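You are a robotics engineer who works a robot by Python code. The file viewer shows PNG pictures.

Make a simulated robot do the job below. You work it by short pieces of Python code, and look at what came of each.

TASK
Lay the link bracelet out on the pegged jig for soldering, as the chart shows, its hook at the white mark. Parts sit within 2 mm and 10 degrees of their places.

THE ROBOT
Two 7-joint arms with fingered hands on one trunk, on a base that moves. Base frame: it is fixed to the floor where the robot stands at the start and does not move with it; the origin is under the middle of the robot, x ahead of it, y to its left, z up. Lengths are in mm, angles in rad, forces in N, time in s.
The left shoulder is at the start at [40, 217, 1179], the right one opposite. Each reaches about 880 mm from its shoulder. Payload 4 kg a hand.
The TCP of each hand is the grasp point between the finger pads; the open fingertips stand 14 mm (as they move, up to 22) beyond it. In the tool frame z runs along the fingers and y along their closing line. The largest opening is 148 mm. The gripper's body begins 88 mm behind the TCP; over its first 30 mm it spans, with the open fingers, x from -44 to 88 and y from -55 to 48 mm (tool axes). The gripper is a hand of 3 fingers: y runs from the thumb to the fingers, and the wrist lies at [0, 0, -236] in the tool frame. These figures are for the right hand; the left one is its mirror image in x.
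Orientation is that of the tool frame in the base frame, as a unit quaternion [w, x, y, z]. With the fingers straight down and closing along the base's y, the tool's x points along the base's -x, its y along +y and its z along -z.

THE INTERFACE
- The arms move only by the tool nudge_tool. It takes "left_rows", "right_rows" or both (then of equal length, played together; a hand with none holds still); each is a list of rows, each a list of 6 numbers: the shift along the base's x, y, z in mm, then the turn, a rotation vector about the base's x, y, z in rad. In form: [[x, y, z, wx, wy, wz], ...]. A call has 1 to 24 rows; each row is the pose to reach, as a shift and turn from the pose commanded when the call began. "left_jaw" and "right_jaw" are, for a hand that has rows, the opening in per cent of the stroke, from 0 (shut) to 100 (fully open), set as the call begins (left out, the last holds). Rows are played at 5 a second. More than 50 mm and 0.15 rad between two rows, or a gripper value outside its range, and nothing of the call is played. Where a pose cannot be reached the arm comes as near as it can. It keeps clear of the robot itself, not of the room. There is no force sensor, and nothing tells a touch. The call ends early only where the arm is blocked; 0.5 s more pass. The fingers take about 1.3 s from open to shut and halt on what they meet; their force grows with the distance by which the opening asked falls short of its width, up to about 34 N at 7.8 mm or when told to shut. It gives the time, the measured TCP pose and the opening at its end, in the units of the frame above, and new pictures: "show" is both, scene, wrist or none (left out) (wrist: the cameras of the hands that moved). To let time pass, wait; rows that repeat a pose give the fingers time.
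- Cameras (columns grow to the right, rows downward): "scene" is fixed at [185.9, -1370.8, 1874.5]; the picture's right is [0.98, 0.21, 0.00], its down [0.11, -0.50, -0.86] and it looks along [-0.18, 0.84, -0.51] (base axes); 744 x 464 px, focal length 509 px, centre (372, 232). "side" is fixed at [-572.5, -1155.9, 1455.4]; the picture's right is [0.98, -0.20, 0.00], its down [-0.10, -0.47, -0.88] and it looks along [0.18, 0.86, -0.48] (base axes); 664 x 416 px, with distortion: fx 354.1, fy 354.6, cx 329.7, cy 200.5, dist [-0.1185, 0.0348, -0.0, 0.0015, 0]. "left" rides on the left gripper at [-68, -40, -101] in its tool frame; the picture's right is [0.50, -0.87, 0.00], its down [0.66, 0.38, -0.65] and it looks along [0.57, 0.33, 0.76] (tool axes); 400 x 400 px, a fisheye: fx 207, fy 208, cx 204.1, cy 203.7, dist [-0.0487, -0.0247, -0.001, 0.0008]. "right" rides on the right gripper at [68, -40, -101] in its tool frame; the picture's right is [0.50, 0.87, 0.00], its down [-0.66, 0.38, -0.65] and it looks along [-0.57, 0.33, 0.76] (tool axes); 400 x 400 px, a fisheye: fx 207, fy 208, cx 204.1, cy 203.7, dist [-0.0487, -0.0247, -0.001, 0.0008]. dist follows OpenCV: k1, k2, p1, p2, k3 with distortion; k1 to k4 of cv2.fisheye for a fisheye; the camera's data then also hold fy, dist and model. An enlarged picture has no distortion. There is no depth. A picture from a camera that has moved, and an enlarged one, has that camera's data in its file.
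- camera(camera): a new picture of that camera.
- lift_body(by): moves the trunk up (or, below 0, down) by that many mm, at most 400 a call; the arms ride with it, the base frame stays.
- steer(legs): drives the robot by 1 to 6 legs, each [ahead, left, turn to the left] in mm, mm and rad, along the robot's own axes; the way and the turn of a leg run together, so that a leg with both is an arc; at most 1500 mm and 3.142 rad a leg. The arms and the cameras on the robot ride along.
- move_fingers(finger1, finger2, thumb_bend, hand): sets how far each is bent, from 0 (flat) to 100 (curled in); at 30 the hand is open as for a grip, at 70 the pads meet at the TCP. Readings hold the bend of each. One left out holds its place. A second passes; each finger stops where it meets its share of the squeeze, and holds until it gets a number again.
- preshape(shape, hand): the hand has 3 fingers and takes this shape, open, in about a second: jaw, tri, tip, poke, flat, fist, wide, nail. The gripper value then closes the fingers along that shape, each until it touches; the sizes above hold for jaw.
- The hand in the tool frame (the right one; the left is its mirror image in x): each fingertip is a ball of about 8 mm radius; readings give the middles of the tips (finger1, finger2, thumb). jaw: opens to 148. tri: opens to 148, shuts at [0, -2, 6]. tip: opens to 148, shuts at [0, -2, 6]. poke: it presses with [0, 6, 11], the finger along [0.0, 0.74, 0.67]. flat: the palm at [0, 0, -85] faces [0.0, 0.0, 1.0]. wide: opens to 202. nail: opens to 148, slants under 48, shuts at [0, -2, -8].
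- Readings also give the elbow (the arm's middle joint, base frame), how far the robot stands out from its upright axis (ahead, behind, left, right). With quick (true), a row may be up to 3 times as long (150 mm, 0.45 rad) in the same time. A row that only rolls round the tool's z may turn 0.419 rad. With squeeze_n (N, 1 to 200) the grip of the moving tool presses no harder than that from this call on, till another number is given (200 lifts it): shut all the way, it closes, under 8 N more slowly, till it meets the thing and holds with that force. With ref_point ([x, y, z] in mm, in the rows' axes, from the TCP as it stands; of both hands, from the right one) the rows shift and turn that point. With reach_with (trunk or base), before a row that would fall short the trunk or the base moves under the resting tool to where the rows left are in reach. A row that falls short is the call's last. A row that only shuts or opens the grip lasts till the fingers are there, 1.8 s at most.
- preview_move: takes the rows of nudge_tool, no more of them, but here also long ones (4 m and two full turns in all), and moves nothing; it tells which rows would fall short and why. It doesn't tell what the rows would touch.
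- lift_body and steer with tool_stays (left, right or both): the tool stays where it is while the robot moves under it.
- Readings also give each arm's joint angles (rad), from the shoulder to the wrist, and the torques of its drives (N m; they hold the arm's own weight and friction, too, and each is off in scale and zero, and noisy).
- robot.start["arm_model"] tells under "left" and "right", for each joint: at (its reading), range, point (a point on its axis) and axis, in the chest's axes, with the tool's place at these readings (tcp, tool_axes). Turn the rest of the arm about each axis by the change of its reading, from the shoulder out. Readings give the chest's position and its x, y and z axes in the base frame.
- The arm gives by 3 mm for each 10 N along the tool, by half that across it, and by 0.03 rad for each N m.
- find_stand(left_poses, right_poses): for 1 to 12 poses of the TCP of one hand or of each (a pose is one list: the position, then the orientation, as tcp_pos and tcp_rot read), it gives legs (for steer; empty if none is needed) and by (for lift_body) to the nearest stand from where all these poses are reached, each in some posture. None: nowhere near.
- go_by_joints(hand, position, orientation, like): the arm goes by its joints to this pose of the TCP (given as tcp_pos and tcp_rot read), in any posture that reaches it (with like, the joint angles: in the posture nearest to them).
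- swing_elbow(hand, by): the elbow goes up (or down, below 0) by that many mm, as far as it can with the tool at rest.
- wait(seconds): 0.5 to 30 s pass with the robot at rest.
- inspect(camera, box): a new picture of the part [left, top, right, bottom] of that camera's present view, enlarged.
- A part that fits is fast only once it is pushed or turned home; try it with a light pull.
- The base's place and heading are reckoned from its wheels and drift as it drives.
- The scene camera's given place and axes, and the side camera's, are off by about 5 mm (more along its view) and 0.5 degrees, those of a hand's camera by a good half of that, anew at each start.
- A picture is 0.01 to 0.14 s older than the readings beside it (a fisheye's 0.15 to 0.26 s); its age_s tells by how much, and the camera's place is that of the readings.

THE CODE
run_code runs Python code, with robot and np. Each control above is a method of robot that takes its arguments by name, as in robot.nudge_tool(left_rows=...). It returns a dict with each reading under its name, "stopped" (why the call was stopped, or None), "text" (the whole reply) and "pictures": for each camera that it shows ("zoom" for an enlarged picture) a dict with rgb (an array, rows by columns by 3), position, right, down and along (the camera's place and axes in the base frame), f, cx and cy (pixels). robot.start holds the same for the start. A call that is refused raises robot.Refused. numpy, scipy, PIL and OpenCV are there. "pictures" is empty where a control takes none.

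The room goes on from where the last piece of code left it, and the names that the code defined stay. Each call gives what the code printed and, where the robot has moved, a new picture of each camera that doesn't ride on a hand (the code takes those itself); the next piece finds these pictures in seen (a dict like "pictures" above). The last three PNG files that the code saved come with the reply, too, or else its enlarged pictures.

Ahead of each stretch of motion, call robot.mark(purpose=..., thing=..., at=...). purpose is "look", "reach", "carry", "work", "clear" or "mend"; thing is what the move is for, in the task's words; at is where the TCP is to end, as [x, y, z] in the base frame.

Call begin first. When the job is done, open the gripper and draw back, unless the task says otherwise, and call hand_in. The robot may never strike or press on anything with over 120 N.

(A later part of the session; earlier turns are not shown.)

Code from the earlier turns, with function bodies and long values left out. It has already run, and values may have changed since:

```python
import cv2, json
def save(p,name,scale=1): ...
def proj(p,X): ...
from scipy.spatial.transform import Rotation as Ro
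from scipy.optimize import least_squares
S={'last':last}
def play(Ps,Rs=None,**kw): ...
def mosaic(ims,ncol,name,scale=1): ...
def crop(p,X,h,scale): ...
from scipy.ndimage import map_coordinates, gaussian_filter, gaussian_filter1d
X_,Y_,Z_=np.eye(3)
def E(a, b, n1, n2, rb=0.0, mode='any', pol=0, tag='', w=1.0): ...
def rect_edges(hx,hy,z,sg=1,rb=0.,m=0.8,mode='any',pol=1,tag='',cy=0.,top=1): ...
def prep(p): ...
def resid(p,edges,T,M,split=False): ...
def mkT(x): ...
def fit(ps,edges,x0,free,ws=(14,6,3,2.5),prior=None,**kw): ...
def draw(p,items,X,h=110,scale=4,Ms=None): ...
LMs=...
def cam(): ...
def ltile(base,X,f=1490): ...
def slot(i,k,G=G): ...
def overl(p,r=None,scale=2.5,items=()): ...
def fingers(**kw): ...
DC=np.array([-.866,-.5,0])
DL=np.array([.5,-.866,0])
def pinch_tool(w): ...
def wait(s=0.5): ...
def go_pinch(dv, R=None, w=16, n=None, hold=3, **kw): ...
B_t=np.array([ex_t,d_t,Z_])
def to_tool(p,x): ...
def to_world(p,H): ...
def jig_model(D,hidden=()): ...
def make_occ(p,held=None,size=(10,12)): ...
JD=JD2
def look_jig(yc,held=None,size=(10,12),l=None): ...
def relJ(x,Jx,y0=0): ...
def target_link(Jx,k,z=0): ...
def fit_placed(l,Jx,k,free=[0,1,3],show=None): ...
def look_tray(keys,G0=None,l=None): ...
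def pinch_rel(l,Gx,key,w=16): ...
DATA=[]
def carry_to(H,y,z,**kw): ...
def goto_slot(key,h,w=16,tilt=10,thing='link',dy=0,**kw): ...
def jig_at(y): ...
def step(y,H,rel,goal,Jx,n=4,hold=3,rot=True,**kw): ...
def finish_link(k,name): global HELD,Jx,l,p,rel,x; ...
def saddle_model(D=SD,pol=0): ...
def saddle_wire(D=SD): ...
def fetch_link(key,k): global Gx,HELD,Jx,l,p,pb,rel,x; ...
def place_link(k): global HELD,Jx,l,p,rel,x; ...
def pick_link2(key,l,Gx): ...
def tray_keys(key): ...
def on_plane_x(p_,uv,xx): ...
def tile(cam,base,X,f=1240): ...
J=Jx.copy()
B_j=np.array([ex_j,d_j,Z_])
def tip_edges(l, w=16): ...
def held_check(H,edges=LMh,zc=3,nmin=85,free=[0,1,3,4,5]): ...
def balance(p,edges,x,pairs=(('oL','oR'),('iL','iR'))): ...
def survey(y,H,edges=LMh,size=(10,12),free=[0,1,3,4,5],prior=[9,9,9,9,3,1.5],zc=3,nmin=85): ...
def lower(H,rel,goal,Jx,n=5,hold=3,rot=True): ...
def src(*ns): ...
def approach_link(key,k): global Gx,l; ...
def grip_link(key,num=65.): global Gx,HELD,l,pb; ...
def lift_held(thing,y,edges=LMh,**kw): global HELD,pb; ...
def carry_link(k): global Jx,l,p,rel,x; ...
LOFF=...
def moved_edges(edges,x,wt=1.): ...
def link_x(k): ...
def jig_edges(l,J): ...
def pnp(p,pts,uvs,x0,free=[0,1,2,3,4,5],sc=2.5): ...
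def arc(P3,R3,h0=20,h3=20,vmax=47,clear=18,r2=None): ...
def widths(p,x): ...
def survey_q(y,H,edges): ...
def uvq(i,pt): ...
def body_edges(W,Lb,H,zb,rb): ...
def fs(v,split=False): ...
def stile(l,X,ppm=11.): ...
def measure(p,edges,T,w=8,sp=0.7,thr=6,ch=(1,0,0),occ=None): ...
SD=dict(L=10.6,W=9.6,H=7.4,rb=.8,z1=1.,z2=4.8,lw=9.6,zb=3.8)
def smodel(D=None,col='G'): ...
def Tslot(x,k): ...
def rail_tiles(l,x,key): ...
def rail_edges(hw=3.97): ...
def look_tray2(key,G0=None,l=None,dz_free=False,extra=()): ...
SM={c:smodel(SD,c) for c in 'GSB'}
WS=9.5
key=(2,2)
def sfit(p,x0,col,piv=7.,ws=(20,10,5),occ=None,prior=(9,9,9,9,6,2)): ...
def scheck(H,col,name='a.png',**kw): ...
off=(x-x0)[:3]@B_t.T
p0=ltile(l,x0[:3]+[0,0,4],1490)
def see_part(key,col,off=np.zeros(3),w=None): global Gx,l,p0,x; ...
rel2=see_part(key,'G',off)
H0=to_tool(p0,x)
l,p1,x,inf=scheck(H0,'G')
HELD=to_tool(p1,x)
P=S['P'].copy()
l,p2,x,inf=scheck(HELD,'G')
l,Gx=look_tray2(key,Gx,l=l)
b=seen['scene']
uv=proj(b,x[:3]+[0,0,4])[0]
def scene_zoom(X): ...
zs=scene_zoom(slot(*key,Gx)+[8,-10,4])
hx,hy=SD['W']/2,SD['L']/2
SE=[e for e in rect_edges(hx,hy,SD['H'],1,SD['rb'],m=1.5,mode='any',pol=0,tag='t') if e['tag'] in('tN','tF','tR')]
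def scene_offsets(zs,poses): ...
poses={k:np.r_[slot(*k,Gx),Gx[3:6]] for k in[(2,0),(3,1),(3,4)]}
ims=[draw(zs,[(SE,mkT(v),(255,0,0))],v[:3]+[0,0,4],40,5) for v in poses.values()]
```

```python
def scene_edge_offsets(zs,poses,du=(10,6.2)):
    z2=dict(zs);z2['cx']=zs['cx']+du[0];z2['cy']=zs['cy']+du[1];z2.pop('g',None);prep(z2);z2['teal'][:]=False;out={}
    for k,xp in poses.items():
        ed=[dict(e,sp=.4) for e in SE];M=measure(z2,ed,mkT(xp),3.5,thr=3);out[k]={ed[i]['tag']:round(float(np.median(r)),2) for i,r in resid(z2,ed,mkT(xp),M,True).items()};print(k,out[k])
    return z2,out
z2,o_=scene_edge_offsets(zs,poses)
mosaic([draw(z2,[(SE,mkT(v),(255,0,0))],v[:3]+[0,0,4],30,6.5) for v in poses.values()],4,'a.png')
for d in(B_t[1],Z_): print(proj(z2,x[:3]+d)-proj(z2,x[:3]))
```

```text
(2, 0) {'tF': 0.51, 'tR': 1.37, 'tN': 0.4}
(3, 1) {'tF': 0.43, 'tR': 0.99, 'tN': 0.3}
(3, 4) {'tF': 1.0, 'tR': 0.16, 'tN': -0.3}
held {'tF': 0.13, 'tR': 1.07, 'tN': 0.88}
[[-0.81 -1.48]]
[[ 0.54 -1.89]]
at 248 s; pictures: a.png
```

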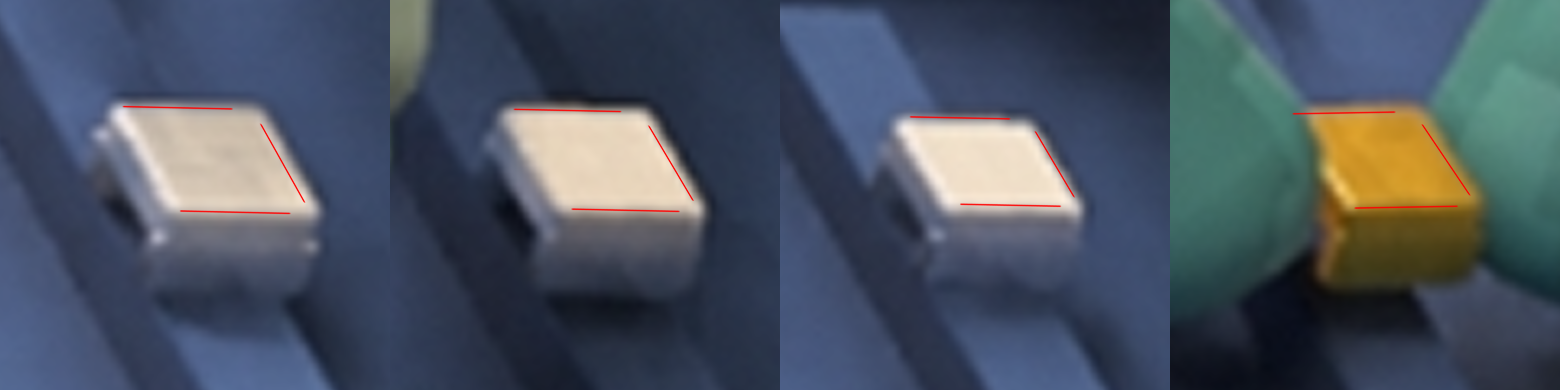

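```python
def slide_ray(l,x,dz):
    x=x.copy();d=l['position']-(x[:3]+[0,0,4]);x[:3]+=d/d[2]*dz;return x
def keep_depth(l,x,H,hp=5.5):
    # slide the fit along its line of sight so that the gripped point keeps its place along the fingers
    R,t=mkT(x);z1=(l['Rt'].T@(t+R[:,2]*hp-l['tcp']))[2];z0=(H[1]+H[0][:,2]*hp)[2];d=l['position']-(t+R[:,2]*4)
    x=x.copy();x[:3]+=d*(z0-z1)/(l['Rt'].T@d)[2];return x
SPL={}
def joint_y(j): return -10.5-21*j
def box_occ(boxes):
    def f(c,Q):
        hid=np.zeros(len(Q),bool)
        for x,lo,hi in boxes:
            R,t=mkT(x);o=(c-t)@R;d=(Q-t)@R-o;d[np.abs(d)<1e-9]=1e-9;a=(np.array(lo)-o)/d;b=(np.array(hi)-o)/d
            tn=np.minimum(a,b).max(1);tf=np.maximum(a,b).min(1);hid|=(tn<tf)&(tn<1.0)
        return hid
    return f
def inJ(Jx,xr):
    R,t=mkT(Jx);R2,t2=mkT(xr);return np.r_[t+R@t2,Ro.from_matrix(R@R2).as_euler('ZXY',degrees=True)]
SBOX=([-5.4,-5.9,-.3],[5.4,5.9,7.5])
def chain_occ(l,Jx,held=None,hbox=SBOX):
    o1=make_occ(l);bs=[(inJ(Jx,[0,joint_y(j),.3,0,0,0]),[-5.9,-6.3,3],[5.9,6.3,7.5]) for j in SPL]
    if held is not None: bs.append((held,*hbox))
    o2=box_occ(bs);return lambda c,Q:o1(c,Q)|o2(c,Q)
LMc=[dict(e,mode='sil') if e['tag'] in('oL','oR') else e for e in LMs]
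def look_chain(yc,H=None,l=None,J0=None,hbox=SBOX,own=True):
    l=l or cam();J0=(J if J0 is None else J0).copy();hw=to_world(l,H) if H is not None else None;R,t=mkT(J0)
    ks=[k for k in range(10) if -70<-21*k-yc<60];TK=[stile(l,t+R@np.array([0,-21*k,3]),10.5) for k in ks]
    TS=[ltile(l,t+R@np.array([sx,yc+y,-4.]),f_) for sx,y,f_ in[(-24,35,900),(24,35,900),(-20,-70,1200),(20,-70,1200)] if -235<yc+y<50]
    if yc<-100: TS.append(ltile(l,t+R@np.array([-12,-212,-4.]),1450))
    ej=[e for e in jig_model(JD,range(10))];EK=[moved_edges(LMs,link_x(k)) for k in ks];x=J0.copy()
    for w,free in((26,[0,1]),(13,[0,1,2]),(6,[0,1,2,3]),(3.5,[0,1,2,3,4,5]),(2.5,[0,1,2,3,4,5])):
        occ=chain_occ(l,x,hw,hbox)
        Mk=[measure(p,e,mkT(x),w*min(1,p['f']/1100),occ=occ) for p,e in zip(TK,EK)];Ms=[measure(p,ej,mkT(x),min(w,12),sp=1.2,thr=4,occ=occ) for p in TS] if w<20 else []
        def f(v):
            y=x.copy();y[free]=v;T=mkT(y)
            return np.concatenate([resid(p,e,T,M)*.6 for p,e,M in zip(TK,EK,Mk)]+[resid(p,ej,T,M) for p,M in zip(TS,Ms)]+[(y-J0)/[4,4,2,.3,.15,.15]])
        s=least_squares(f,x[free],loss='soft_l1' if w>5 else 'cauchy',f_scale=max(.5,w/6));x[free]=s.x
    out={}
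    if own:
        for k,p in zip(ks,TK):
            xk,inf=fit(p,LMs,inJ(x,link_x(k)),[0,1,3],ws=(5,2.5),occ=occ,prior=[.5,.5,1,1,1,1])
            if inf['n']>30: r_=relJ(xk,x,-21*k);out[k]=(r_[[0,1,3]],inf['n'],inf['med'])
        print('  '.join('L%d %s n%d'%(k,np.round(v[0],2),v[1]) for k,v in out.items()))
    print('chain',x,len(s.fun),round(float(np.median(np.abs(s.fun))),2));S['TK']=dict(zip(ks,TK));S['occ']=occ;return l,x,out
HELD=to_tool(l,slide_ray(l,x,.2));GRIPZ=5.14
carry_to(HELD,joint_y(0),17)
l,Jx,lo=look_chain(joint_y(0),HELD)
l_,p,x,inf=scheck(HELD,'G');x=keep_depth(l_,x,HELD);rel=relJ(x,Jx,joint_y(0));print('rel',rel)
mosaic([overl(S['TK'][k],scale=1.6,items=[(LMs,mkT(inJ(Jx,link_x(k))),(255,0,255))]) for k in(0,1,2,3)],2,'b.png')
```

```text
arc len 609 rows 17 step 46 up 140 70 part clear 22 top 921
t 251.9 stopped None tcp [519.7 654.1 859.6] err [-1.33 -0.12  1.71] rot err deg [0.2  0.15 0.27]
[67.0, 42.0, 67.0] [[-12.0, 7.0, 6.5], [51.9, 29.8, 5.9], [0.8, -13.9, 5.6]]
L0 [-0.46 -0.6   0.07] n134  L1 [-0.27 -0.75  1.03] n36  L2 [-0.31 -0.15 -0.02] n61  L3 [-0.36  0.21  0.23] n134
chain [515.86 668.82 826.98  11.81  -0.5   -0.15] 585 0.25
held moved: tips [-0.08 -0.05 -0.  ] top [-0.07  1.15 -0.1 ] [-0.42 -9.91  0.02] 28 0.19 {'tF': (0.2, 10), 'legB': (0.1, 11), 'legVL': (0.0, 2)}
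rel [ 0.95  0.31 19.15 -0.26 -9.23  0.33]
at 252 s; pictures: scene, side, a.png, b.png
```

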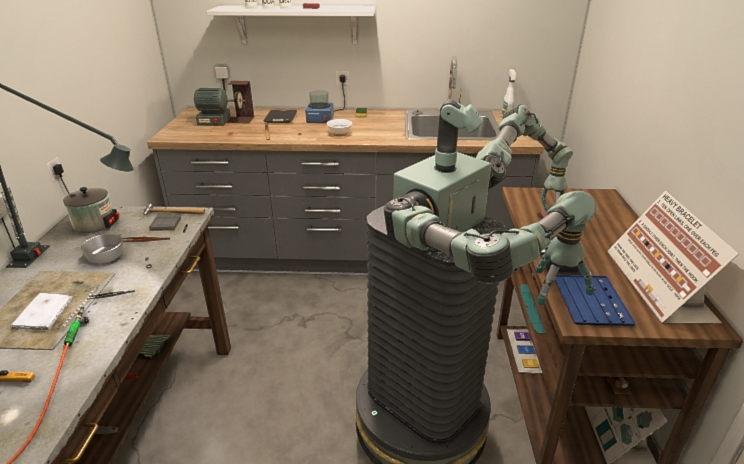

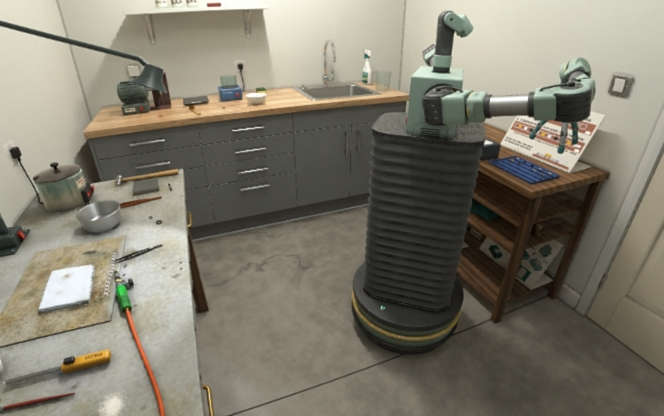

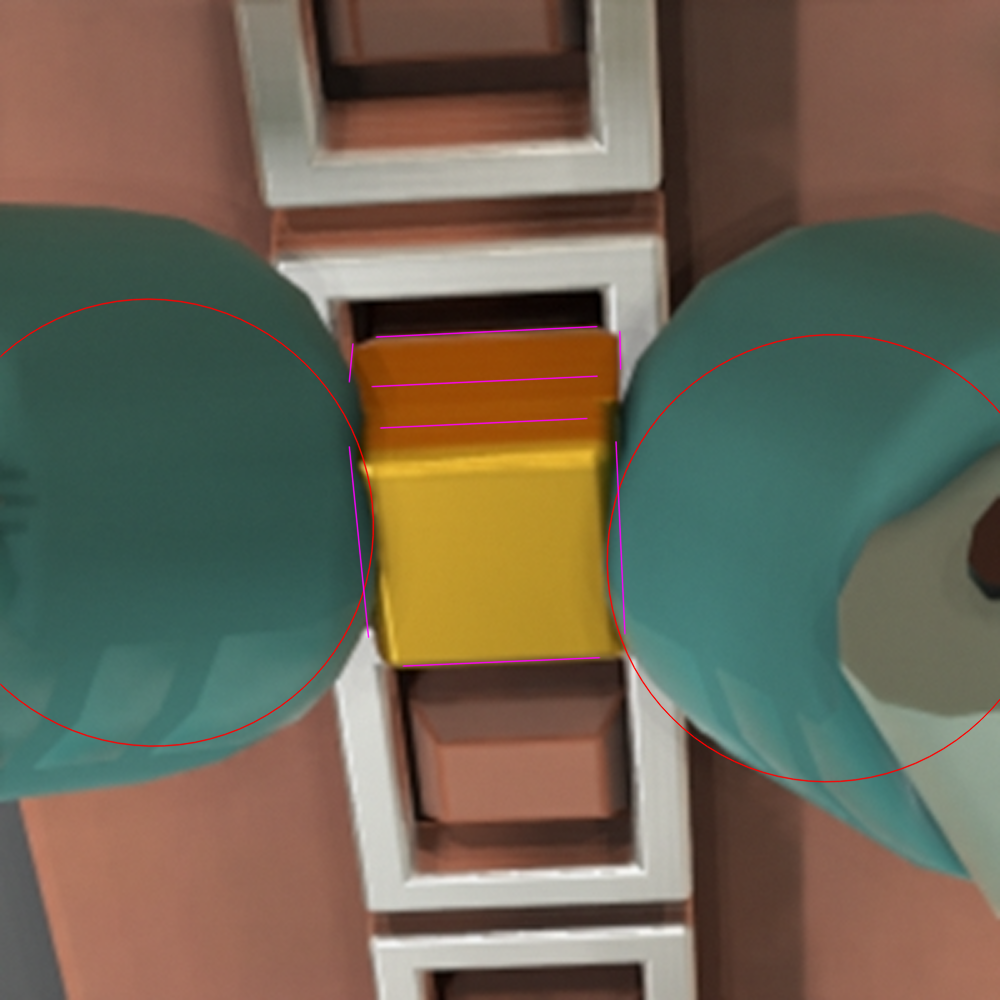

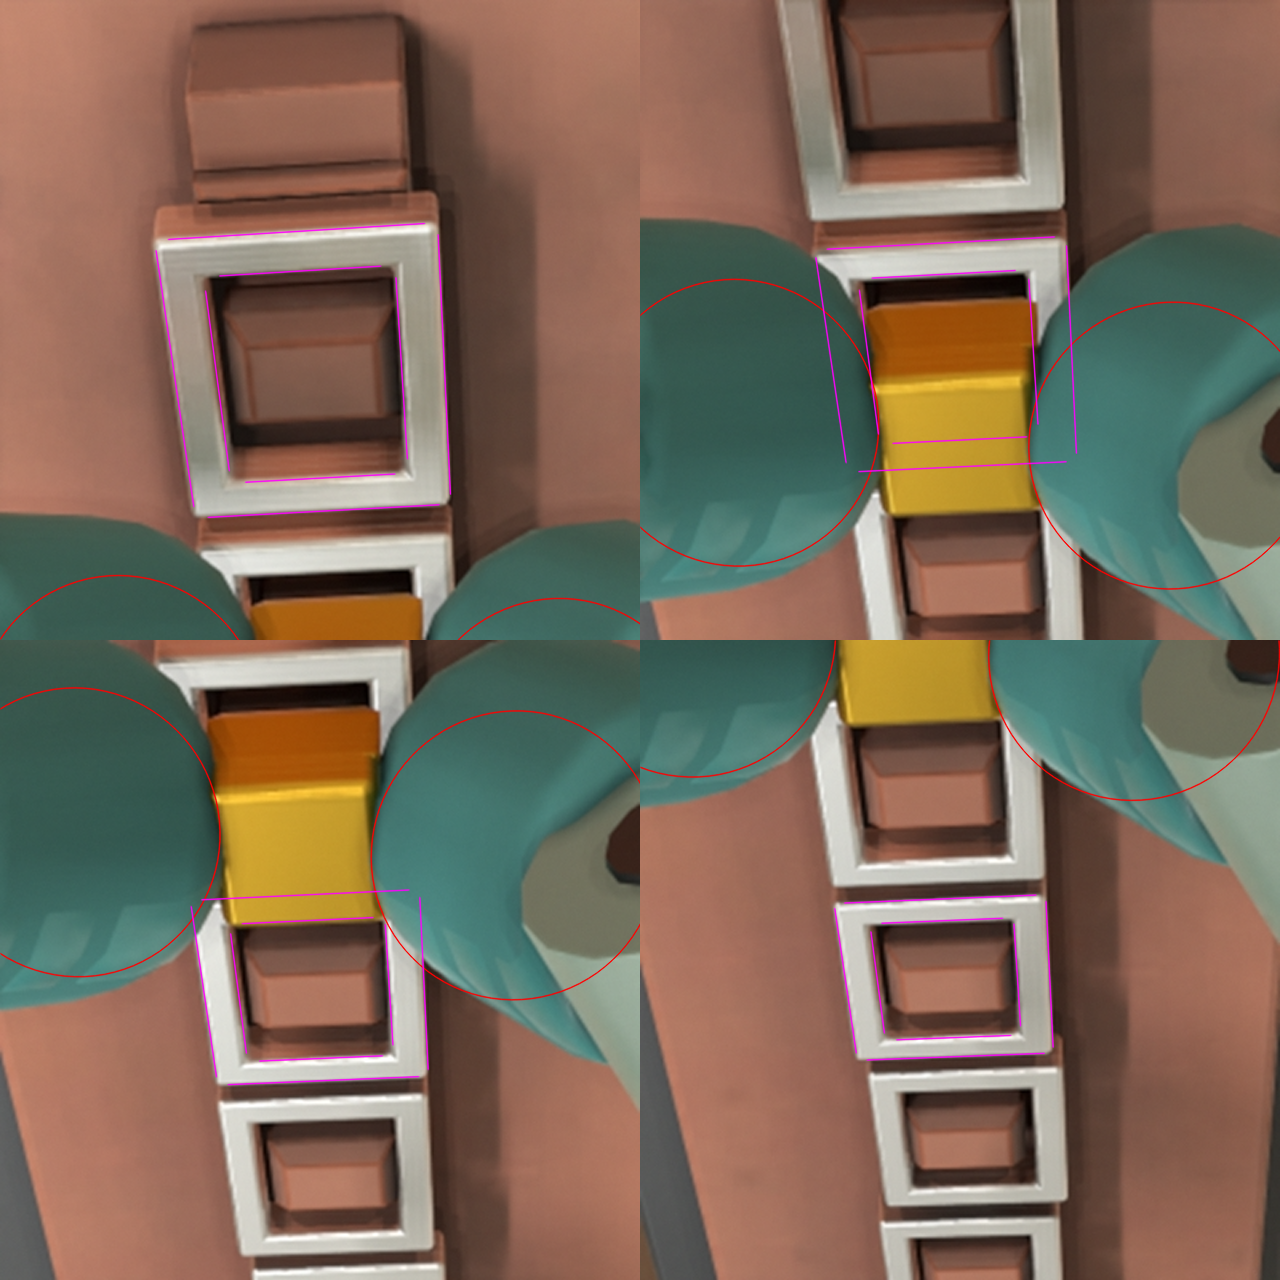

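```python
def handcrop(p,H,h=85,sc=5,gain=1.8):
    X=p['tcp']+p['Rt']@(H[1]+H[0][:,2]*4);im=crop(p,X,h,sc).astype(np.float32)
    return np.clip((im-110)*gain+120,0,255).astype(np.uint8)
mosaic([handcrop(p2,HELD),handcrop(p,HELD)],2,'a.png')
def vprofile(p,H,xs=(-3,3),rng=(-90,90)):
    R=p['Rt']@H[0];t=p['tcp']+p['Rt']@H[1];a,b=proj(p,t+R@np.array([xs[0],0,4.]))[0],proj(p,t+R@np.array([xs[1],0,4.]))[0]
    d=(b-a)/np.linalg.norm(b-a);n=np.array([-d[1],d[0]]);ks=np.arange(rng[0],rng[1],.25);pts=(a+(b-a)*np.linspace(0,1,40)[:,None])[None]+ks[:,None,None]*n
    prof=np.stack([map_coordinates(np.asarray(p['rgb'])[...,c].astype(np.float32),[pts[...,1],pts[...,0]],order=1).mean(1) for c in range(3)],-1)
    mark=lambda q:(proj(p,t+R@np.array(q))[0]-(a+b)/2)@n
    return ks,prof,mark
def plot_profiles(items,name):
    im=np.full((300*len(items),1440,3),255,np.uint8)
    for i,(p_,H) in enumerate(items):
        ks,prof,mark=vprofile(p_,H);hl=SD['L']/2
        for nm,q in(('tip',[0,hl-.4,0]),('legB',[0,hl,SD['z1']]),('legT',[0,hl,SD['z2']]),('side',[0,hl,SD['H']-.8]),('top',[0,hl-.8,SD['H']]),('far',[0,-hl+.25,SD['H']-.25])):
            u=int((mark(q)+90)*8);cv2.line(im,(u,300*i),(u,300*i+290),(160,160,160),1);cv2.putText(im,nm,(u+2,300*i+14),0,.45,(0,0,0),1)
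        for c,col in enumerate(((220,0,0),(0,160,0),(0,0,220))): cv2.polylines(im,[np.c_[(ks+90)*8,300*i+285-prof[:,c]].astype(np.int32)],False,col,1,cv2.LINE_AA)
    save({'rgb':im},name)
plot_profiles([(p2,HELD),(p,HELD)],'b.png')
```

```text
at 252 s; pictures: a.png, b.png
```

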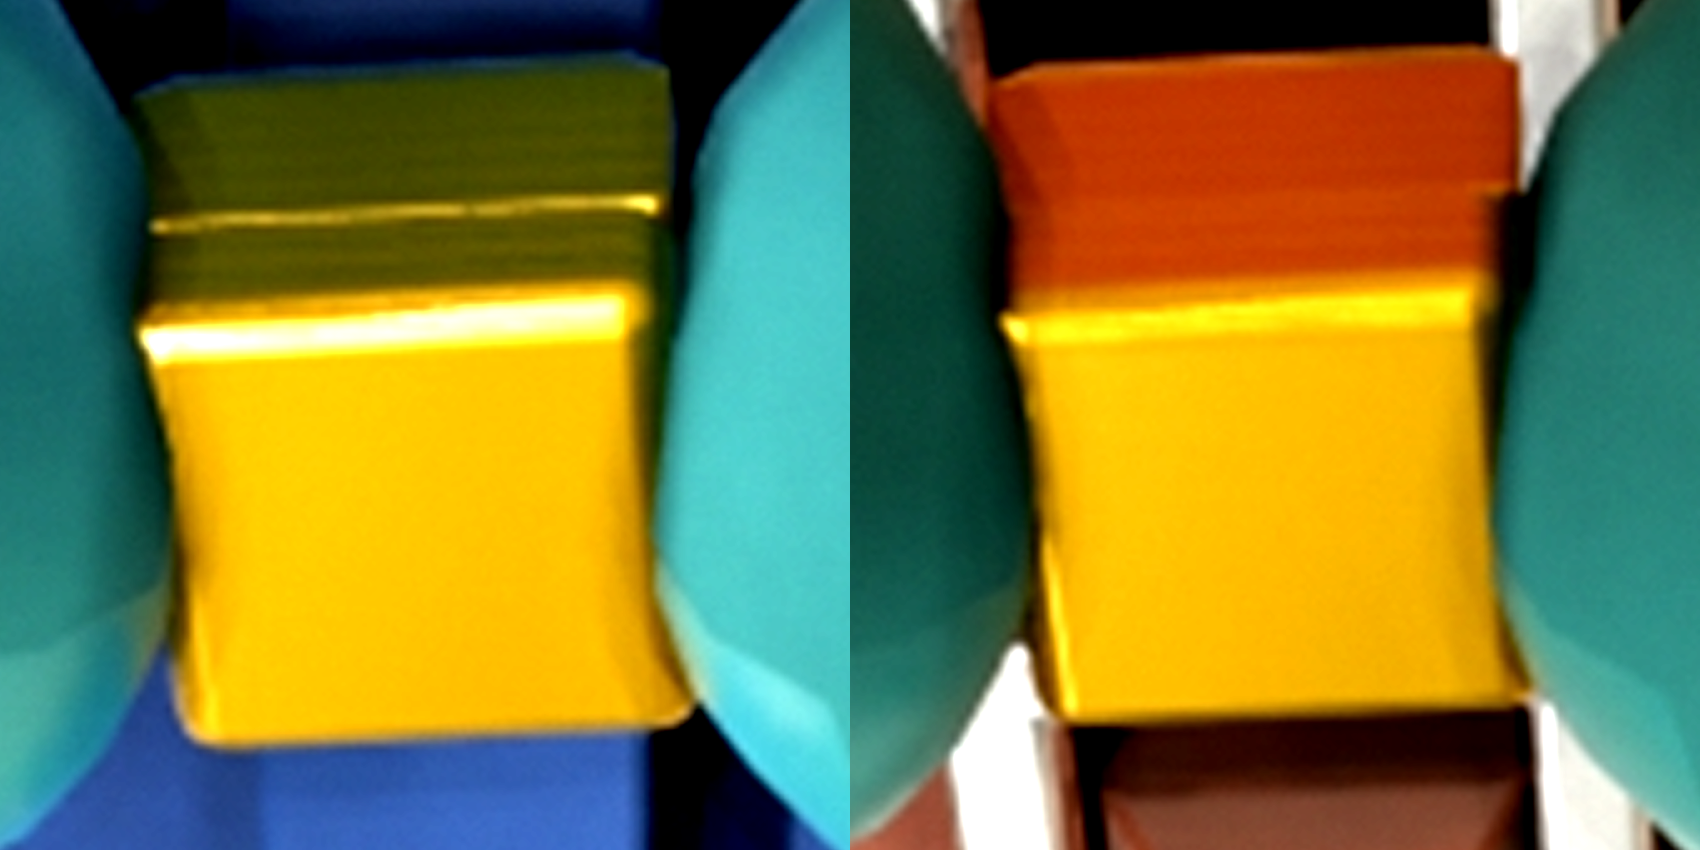

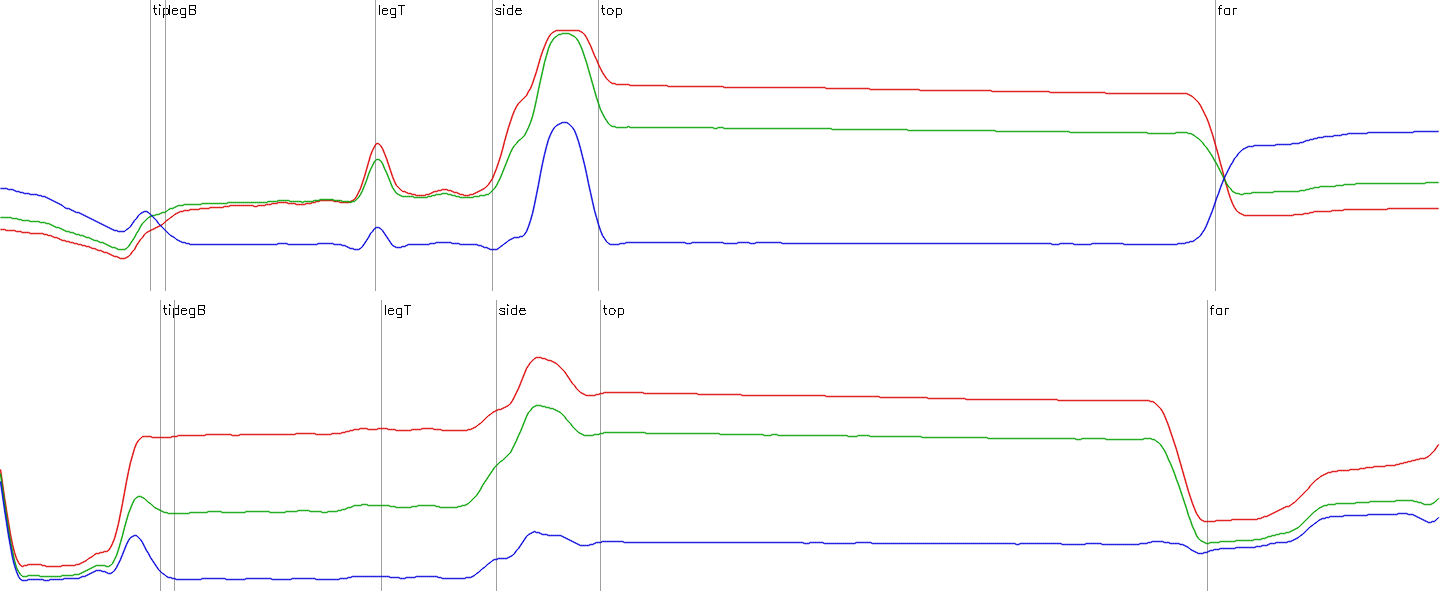

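```python
def hview(p,Xt,f=1450,n=400):
    # the picture as seen in a fixed view of the hand's frame, centred on the tool point Xt
    X=p['tcp']+p['Rt']@Xt;d=X-p['position'];a,b=d@p['right']/(d@p['along']),d@p['down']/(d@p['along'])
    s=p['f']/f;M=np.array([[s,0,p['cx']+p['f']*a-s*n/2],[0,s,p['cy']+p['f']*b-s*n/2]])
    return cv2.warpAffine(np.ascontiguousarray(p['rgb']),M,(n,n),flags=cv2.INTER_CUBIC|cv2.WARP_INVERSE_MAP,borderMode=cv2.BORDER_REPLICATE)
def pad_profile(im):
    a=im.astype(np.float32);sc=(a[...,1]-a[...,0])/(a[...,1]+a[...,0]+10);sc2=(a[...,1]-a[...,2])/(a[...,1]+a[...,2]+10)
    m=((sc>.1)&(sc2>-.09)).astype(np.uint8);m=cv2.morphologyEx(m,cv2.MORPH_OPEN,np.ones((5,5),np.uint8));return m
Xt=pinch_tool(WS);A,B=hview(p2,Xt),hview(p,Xt);A1=hview(p1,Xt)
def outline(im,cols):
    m=pad_profile(im);o=[]
    for c in cols:
        ys=np.nonzero(m[:,c])[0];o.append((ys.min(),ys.max()) if len(ys) else (np.nan,np.nan))
    return np.array(o,float)
for nm,im in(('grip',A1),('lift',A),('jig',B)):
    print(nm,[np.round(outline(im,range(c0,c0+20)).mean(0),1).tolist() for c0 in(40,90,290,330)])
g=lambda im:cv2.Canny(cv2.GaussianBlur(im,(0,0),1.2),25,60)
ov=np.dstack([g(A),g(B),g(B)]);save({'rgb':ov},'a.png',2.5)
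mosaic([A1,A,B],3,'b.png',1.4)
```

```text
grip [[73.1, 300.5], [87.0, 286.0], [93.0, 285.4], [76.4, 311.0]]
lift [[78.0, 304.2], [88.2, 290.4], [95.1, 291.0], [79.4, 315.5]]
jig [[78.4, 302.3], [90.4, 288.6], [96.4, 290.2], [80.6, 314.4]]
at 252 s; pictures: a.png, b.png
```

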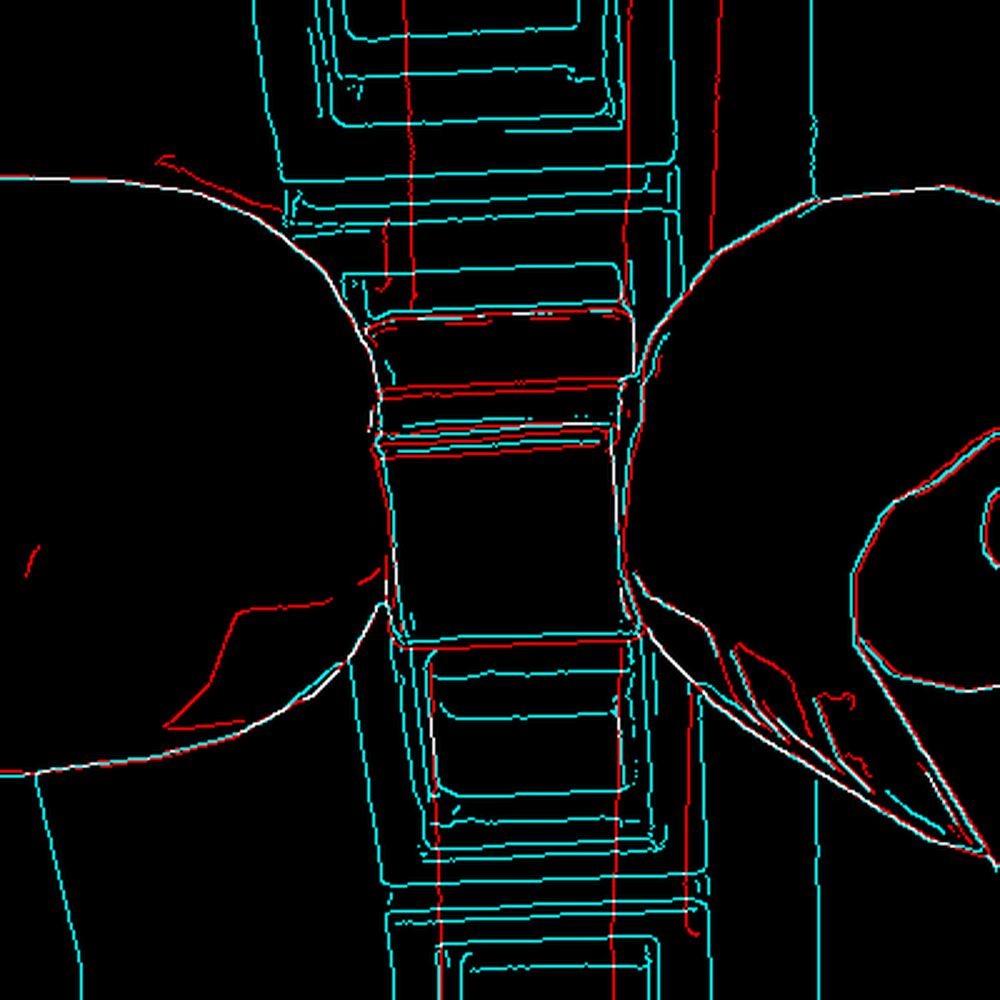

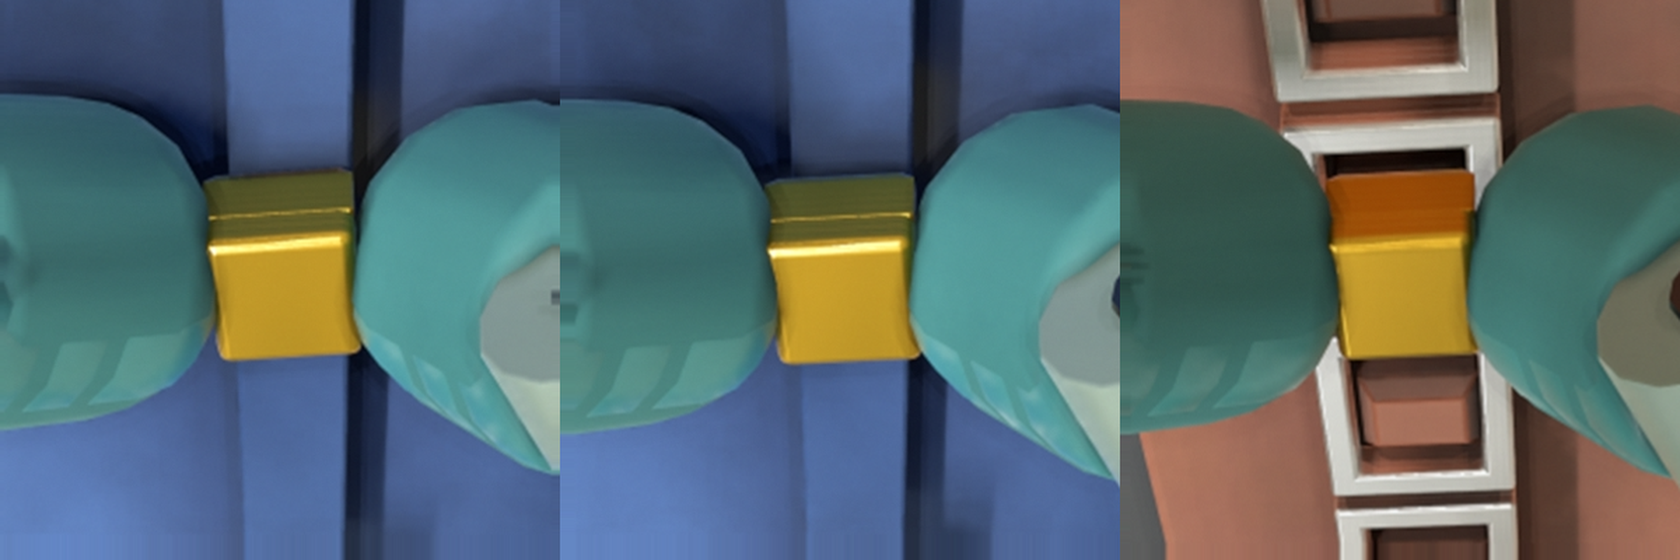

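```python
def pad_edges(im):
    m=pad_profile(im);cs_,_=cv2.findContours(m,cv2.RETR_EXTERNAL,cv2.CHAIN_APPROX_NONE);o=[]
    for c in cs_:
        if len(c)<200: continue
        c=c[:,0].astype(float);cs2=gaussian_filter1d(c,5,axis=0,mode='wrap');t=np.roll(cs2,-2,0)-np.roll(cs2,2,0);t/=np.linalg.norm(t,axis=1,keepdims=True)+1e-9
        ok=(c>14).all(1)&(c<385).all(1)&(np.abs(c[:,0]-200)>62)&(np.abs(c[:,0]-200)<150);o.append((cs2[ok][::3],np.c_[-t[:,1],t[:,0]][ok][::3]))
    return np.vstack([a for a,b in o]),np.vstack([b for a,b in o])
def edge_off(im,P,N,w):
    g=np.stack([gaussian_filter(im[...,c].astype(np.float32),.8) for c in range(3)],-1);ks=np.arange(-w,w+.01,.25);pts=P[:,None]+ks[None,:,None]*N[:,None]
    pr=np.stack([map_coordinates(g[...,c],[pts[...,1],pts[...,0]],order=1) for c in range(3)],-1)
    sc=np.linalg.norm(gaussian_filter1d(pr,2,axis=1,order=1,mode='nearest'),axis=2);k=(sc*np.exp(-.5*(ks/w)**2)).argmax(1);return ks[k],sc.max(1)
def pad_shift(pa,pb_):
    Xt=pinch_tool(WS);A,B=hview(pa,Xt),hview(pb_,Xt);P,N=pad_edges(A);o,_=edge_off(A,P,N,3);P=P+o[:,None]*N;out=[]
    for s in(-1,1):
        q=s*(P[:,0]-200)>0;d=np.zeros(2)
        for w in(9,4,3):
            o,sc=edge_off(B,P[q]+d,N[q],w);d=d+least_squares(lambda v:N[q]@v-o,[0,0],loss='cauchy',f_scale=.7).x
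        out.append(d)
    return np.array(out)
print(pad_shift(p1,p2),pad_shift(p2,p))
def hmodel(col):
    hx,hy,H=SD['W']/2,SD['L']/2,SD['H'];o=[e for e in SM[col] if e['tag'] in('tF','legVL','legVR')];o=[dict(e,w=.6 if e['tag']=='tF' else 1.) for e in o]
    e=E([-3.2,hy-.23,0],[3.2,hy-.23,0],Y_,-Z_,0.,'any',0,'tip');e['sp']=.5;o.append(e)
    if col!='B': e=E([-3.2,hy-.4,H-.11],[3.2,hy-.4,H-.11],Z_,Y_,0.,'any',2,'band');e['sp']=.5;e['thr']=2;o.append(e)
    return o
HM={c:hmodel(c) for c in 'GSB'}
for nm,q in(('tray',p2),('jig',p)):
    xx=to_world(q,HELD);M=measure(q,HM['G'],mkT(xx),6,thr=3);print(nm,{HM['G'][i]['tag']:(round(float(np.median(r)/HM['G'][i]['w']),2),len(r)) for i,r in resid(q,HM['G'],mkT(xx),M,True).items()})
```

```text
[[ 2.58  3.14]
 [-2.13  3.37]] [[-0.31 -0.26]
 [-1.51 -0.47]]
tray {'tF': (0.06, 10), 'legVL': (0.06, 3), 'tip': (0.33, 12), 'band': (1.08, 12)}
jig {'tF': (-3.28, 10), 'tip': (3.17, 12), 'band': (3.79, 12)}
at 252 s; pictures: none, as the robot has not moved
```

```python
def hmodel(col):
    hx,hy,H=SD['W']/2,SD['L']/2,SD['H'];o=[e for e in SM[col] if e['tag'] in('tF','legVL','legVR')];o=[dict(e,w=.6 if e['tag']=='tF' else 1.) for e in o]
    e=E([-3.2,hy-.2,0],[3.2,hy-.2,0],Y_,-Z_,0.,'any',0,'tip');e['sp']=.5;o.append(e)
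    if col!='B': e=E([-3.2,hy-.28,H-.11],[3.2,hy-.28,H-.11],Z_,Y_,0.,'any',2,'band');e['sp']=.5;e['thr']=2;o.append(e)
    return o
HM={c:hmodel(c) for c in 'GSB'}
def track(l,ref,ed,name='a.png',zc=4,yc=0):
    # ref: picture, pose in the hand, height of the pinch on the part
    pr,H,hp=ref;x0=to_world(l,H);p=ltile(l,x0[:3]+mkT(x0)[0]@np.array([0,yc,zc]),1490);ps=pad_shift(pr,p);d=ps.mean(0)
    C=l['tcp']+l['Rt']@pinch_tool(WS);Jm=np.c_[[(proj(p,C+l['Rt']@a*.1)-proj(p,C))[0]*10*1450/p['f'] for a in(DL,DC)]].T;ab=np.linalg.solve(Jm,d)
    R0_,t0_=mkT(x0);t0_=t0_+l['Rt']@(DL*ab[0]+DC*ab[1]);piv=t0_+R0_@np.array([0,yc,hp])
    def T(v):
        R=R0_@Ro.from_euler('ZXY',v[2:5],degrees=True).as_matrix();return R,piv+R0_[:,0]*v[0]+Z_*v[1]-R@np.array([0,yc,hp])
    v=np.zeros(5)
    for w,pr_ in((7,[.1,1,1,.5,.3]),(4,[.08,1,2,3,.4]),(2.5,[.08,1,2,3,.4])):
        M=measure(p,ed,T(v),w,thr=3);s=least_squares(lambda u:np.r_[resid(p,ed,T(u),M),u/pr_],v,loss='soft_l1' if w>5 else 'cauchy',f_scale=.6);v=s.x
    R,t=T(v);x=np.r_[t,Ro.from_matrix(R).as_euler('ZXY',degrees=True)]
    r_={ed[i]['tag']:(round(float(np.median(r)/ed[i]['w']),1),len(r)) for i,r in resid(p,ed,(R,t),M,True).items()}
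    print('pads',np.round(ps,1).tolist(),'in hand dx dz yaw pitch roll',v,'pinch height %.2f'%(hp-v[1]),r_)
    if name: save({'rgb':overl(p,items=[(ed,(R,t),(255,0,255))])},name)
    return p,x,hp-v[1],r_
def joint_target(j):
    a,b=LOFF[j],LOFF[j+1];xa=a[0]+np.radians(a[2])*6;xb=b[0]-np.radians(b[2])*6
    return np.array([(xa+xb)/2,(a[1]+b[1])/2,0,(a[2]+b[2])/2,0,0]),(10.8-SD['lw']-abs(xa-xb))/2,(SD['L']-2*1.2-7.2-(a[1]-b[1]))/2
def upd_links(lo,g=.5):
    for k,(v,n,m) in lo.items():
        if n>=100 and m<.5: LOFF[k]=tuple(np.round(np.array(LOFF[k])*(1-g)+g*v,3))
upd_links(lo);LOFF[1]=(-.33,-.68,.6)
REF=(p2,HELD,GRIPZ)
p,x,hp,r_=track(l,REF,HM['G']);tg,px_,py_=joint_target(0);rel=relJ(x,Jx,joint_y(0))-tg;print('rel',rel,'target',tg,'play',px_,py_)
for j in range(9): print(j,joint_target(j))
```

```text
pads [[0.5, 0.4], [-0.6, 0.1]] in hand dx dz yaw pitch roll [ 0.01 -0.37  0.01  0.32  0.  ] pinch height 5.51 {'tF': (0.3, 10), 'legVL': (-0.1, 1), 'tip': (0.1, 12), 'band': (-0.1, 12)}
rel [ 1.44  1.07 18.83 -0.25  1.    0.3 ] target [-0.42 -0.65  0.    0.39  0.    0.  ] play 0.5547311147467353 0.3891688976092938
0 (array([-0.42, -0.65,  0.  ,  0.39,  0.  ,  0.  ]), np.float64(0.5547311147467353), np.float64(0.3891688976092938))
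1 (array([-0.32, -0.4 ,  0.  ,  0.45,  0.  ,  0.  ]), np.float64(0.5260570809359818), np.float64(0.6996688976092938))
2 (array([-0.35,  0.05,  0.  ,  0.28,  0.  ,  0.  ]), np.float64(0.5397023596736444), np.float64(0.5786688976092939))
3 (array([0.05, 0.34, 0.  , 0.28, 0.  , 0.  ]), np.float64(0.1936595818060129), np.float64(0.5356688976092938))
4 (array([0.13, 0.26, 0.  , 0.35, 0.  , 0.  ]), np.float64(0.20652905644794772), np.float64(0.2146688976092938))
5 (array([-0.04,  0.26,  0.  ,  0.35,  0.  ,  0.  ]), np.float64(0.46483288503170955), np.float64(0.6096688976092939))
6 (array([-0.03,  0.43,  0.  ,  0.32,  0.  ,  0.  ]), np.float64(0.41914705032593924), np.float64(0.3896688976092938))
7 (array([ 0.18,  0.39,  0.  , -0.73,  0.  ,  0.  ]), np.float64(0.2872591482780753), np.float64(0.4046688976092938))
8 (array([-0.03,  0.43,  0.  , -0.65,  0.  ,  0.  ]), np.float64(0.4562488115676075), np.float64(0.4646688976092938))
at 252 s; pictures: a.png
```

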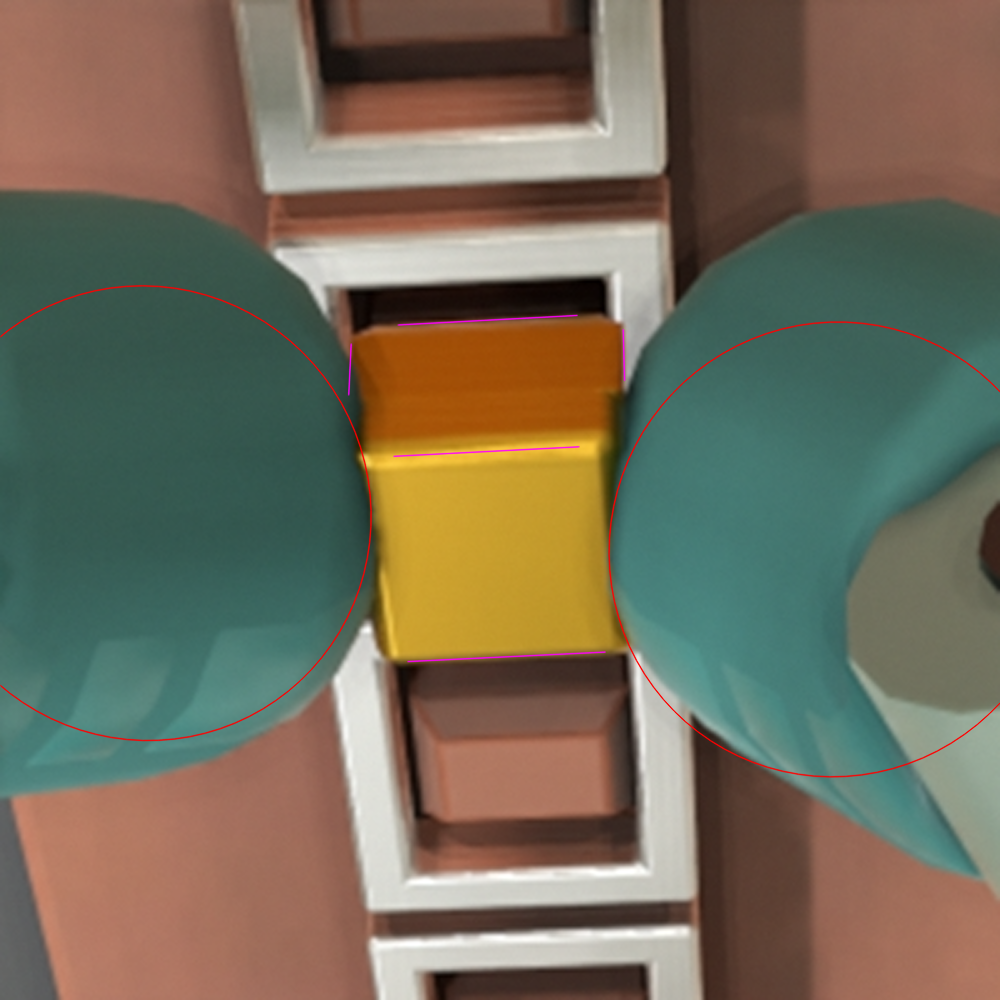

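```python
S['joff']=S['joff']-0.5*(rel[:3]+tg[:3]-[0,0,16.6])@B_j
def sad_step(j,col,goal,n=4,hold=3,rot=True,gain=.85,ed=None,tg=None,y=None,hbox=SBOX,yc=0):
    global l,Jx,p,x,rel,hp,lo
    tg=joint_target(j)[0] if tg is None else tg;y=joint_y(j) if y is None else y
    g=np.array(goal,float);g[:2]=rel[:2]+(g[:2]-rel[:2])*gain;H=to_tool(p,x);r0_=rel.copy()
    lower(H,rel,g,Jx,n=n,hold=hold,rot=rot)
    l,Jx,lo=look_chain(y,H,J0=Jx,hbox=hbox);p,x,hp,r_=track(l,REF,ed or HM[col],yc=yc);rel=relJ(x,Jx,y)-tg
    print('REL',rel,'arm err',rel[:3]-g,'touch at %.2f'%(10.55-hp));DATA.append(dict(y=y,cmd=g-r0_[:3],rot=-r0_[3:]*rot,err=rel[:3]-g,rerr=rel[3:]))
sad_step(0,'G',[0,-.1,5.5],n=4)
```

```text
t 253.4 stopped None tcp [517.2 652.8 845.5] err [-2.8  -0.3   0.85] rot err deg [ 0.09  0.12 -0.05]
L0 [-0.46 -0.54  0.22] n80  L2 [-0.33 -0.23 -0.2 ] n125  L3 [-0.38  0.21  0.06] n134
chain [515.58 669.68 827.16  11.74  -0.39  -0.2 ] 614 0.28
pads [[0.9, 0.3], [-0.7, 0.2]] in hand dx dz yaw pitch roll [-0.   -0.12  1.34 -2.13  0.02] pinch height 5.26 {'tF': (0.9, 10), 'tip': (0.7, 12), 'band': (-0.0, 12)}
REL [-0.36 -0.03  5.79  1.08 -2.73 -0.18] arm err [-0.58 -0.11  0.29] touch at 5.29
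at 253 s; pictures: scene, side, a.png
```

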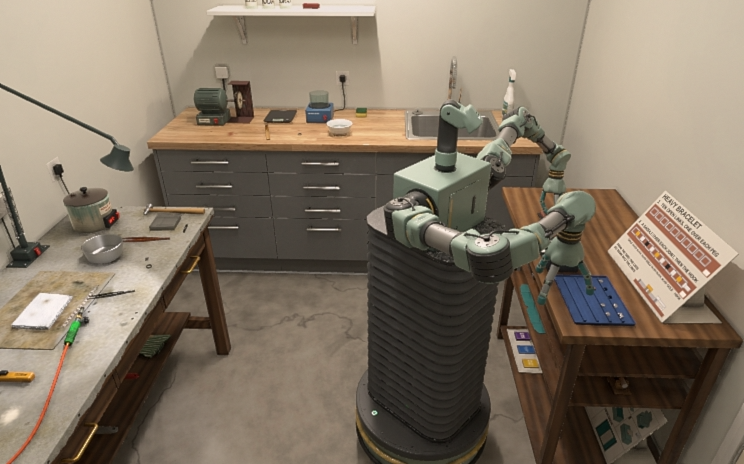

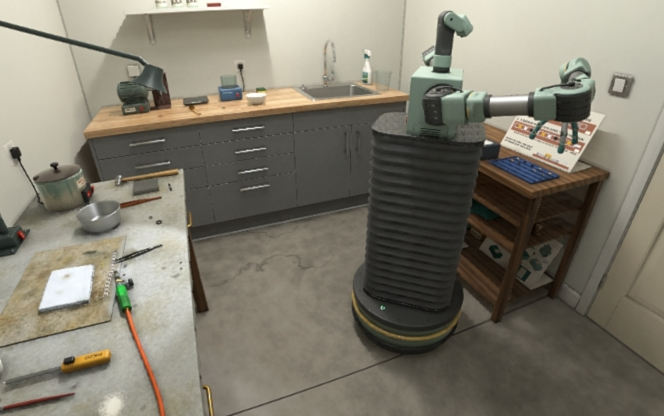

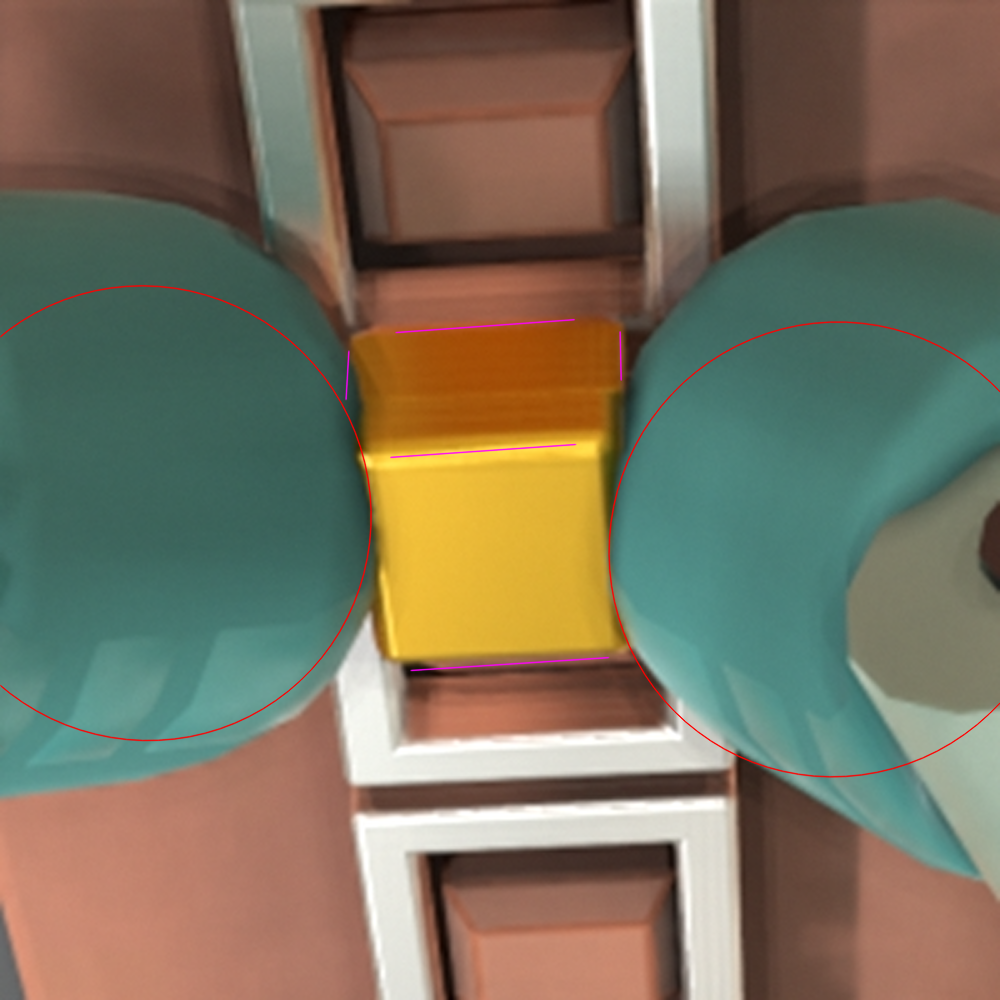

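```python
Hh=to_tool(p,x)
pr,H_,hp_=REF;Hc=(H_[0],H_[1]+l['Rt'].T@Z_*(-.48))
plot_profiles([(p2,HELD),(p,Hc)],'b.png')
xc=to_world(l,Hc);print(relJ(xc,Jx,joint_y(0))-joint_target(0)[0])
mosaic([handcrop(p2,HELD),handcrop(p,Hc)],2,'a.png')
```

```text
[-0.38  0.19  5.41 -0.25 -0.59 -0.21]
at 253 s; pictures: b.png, a.png
```

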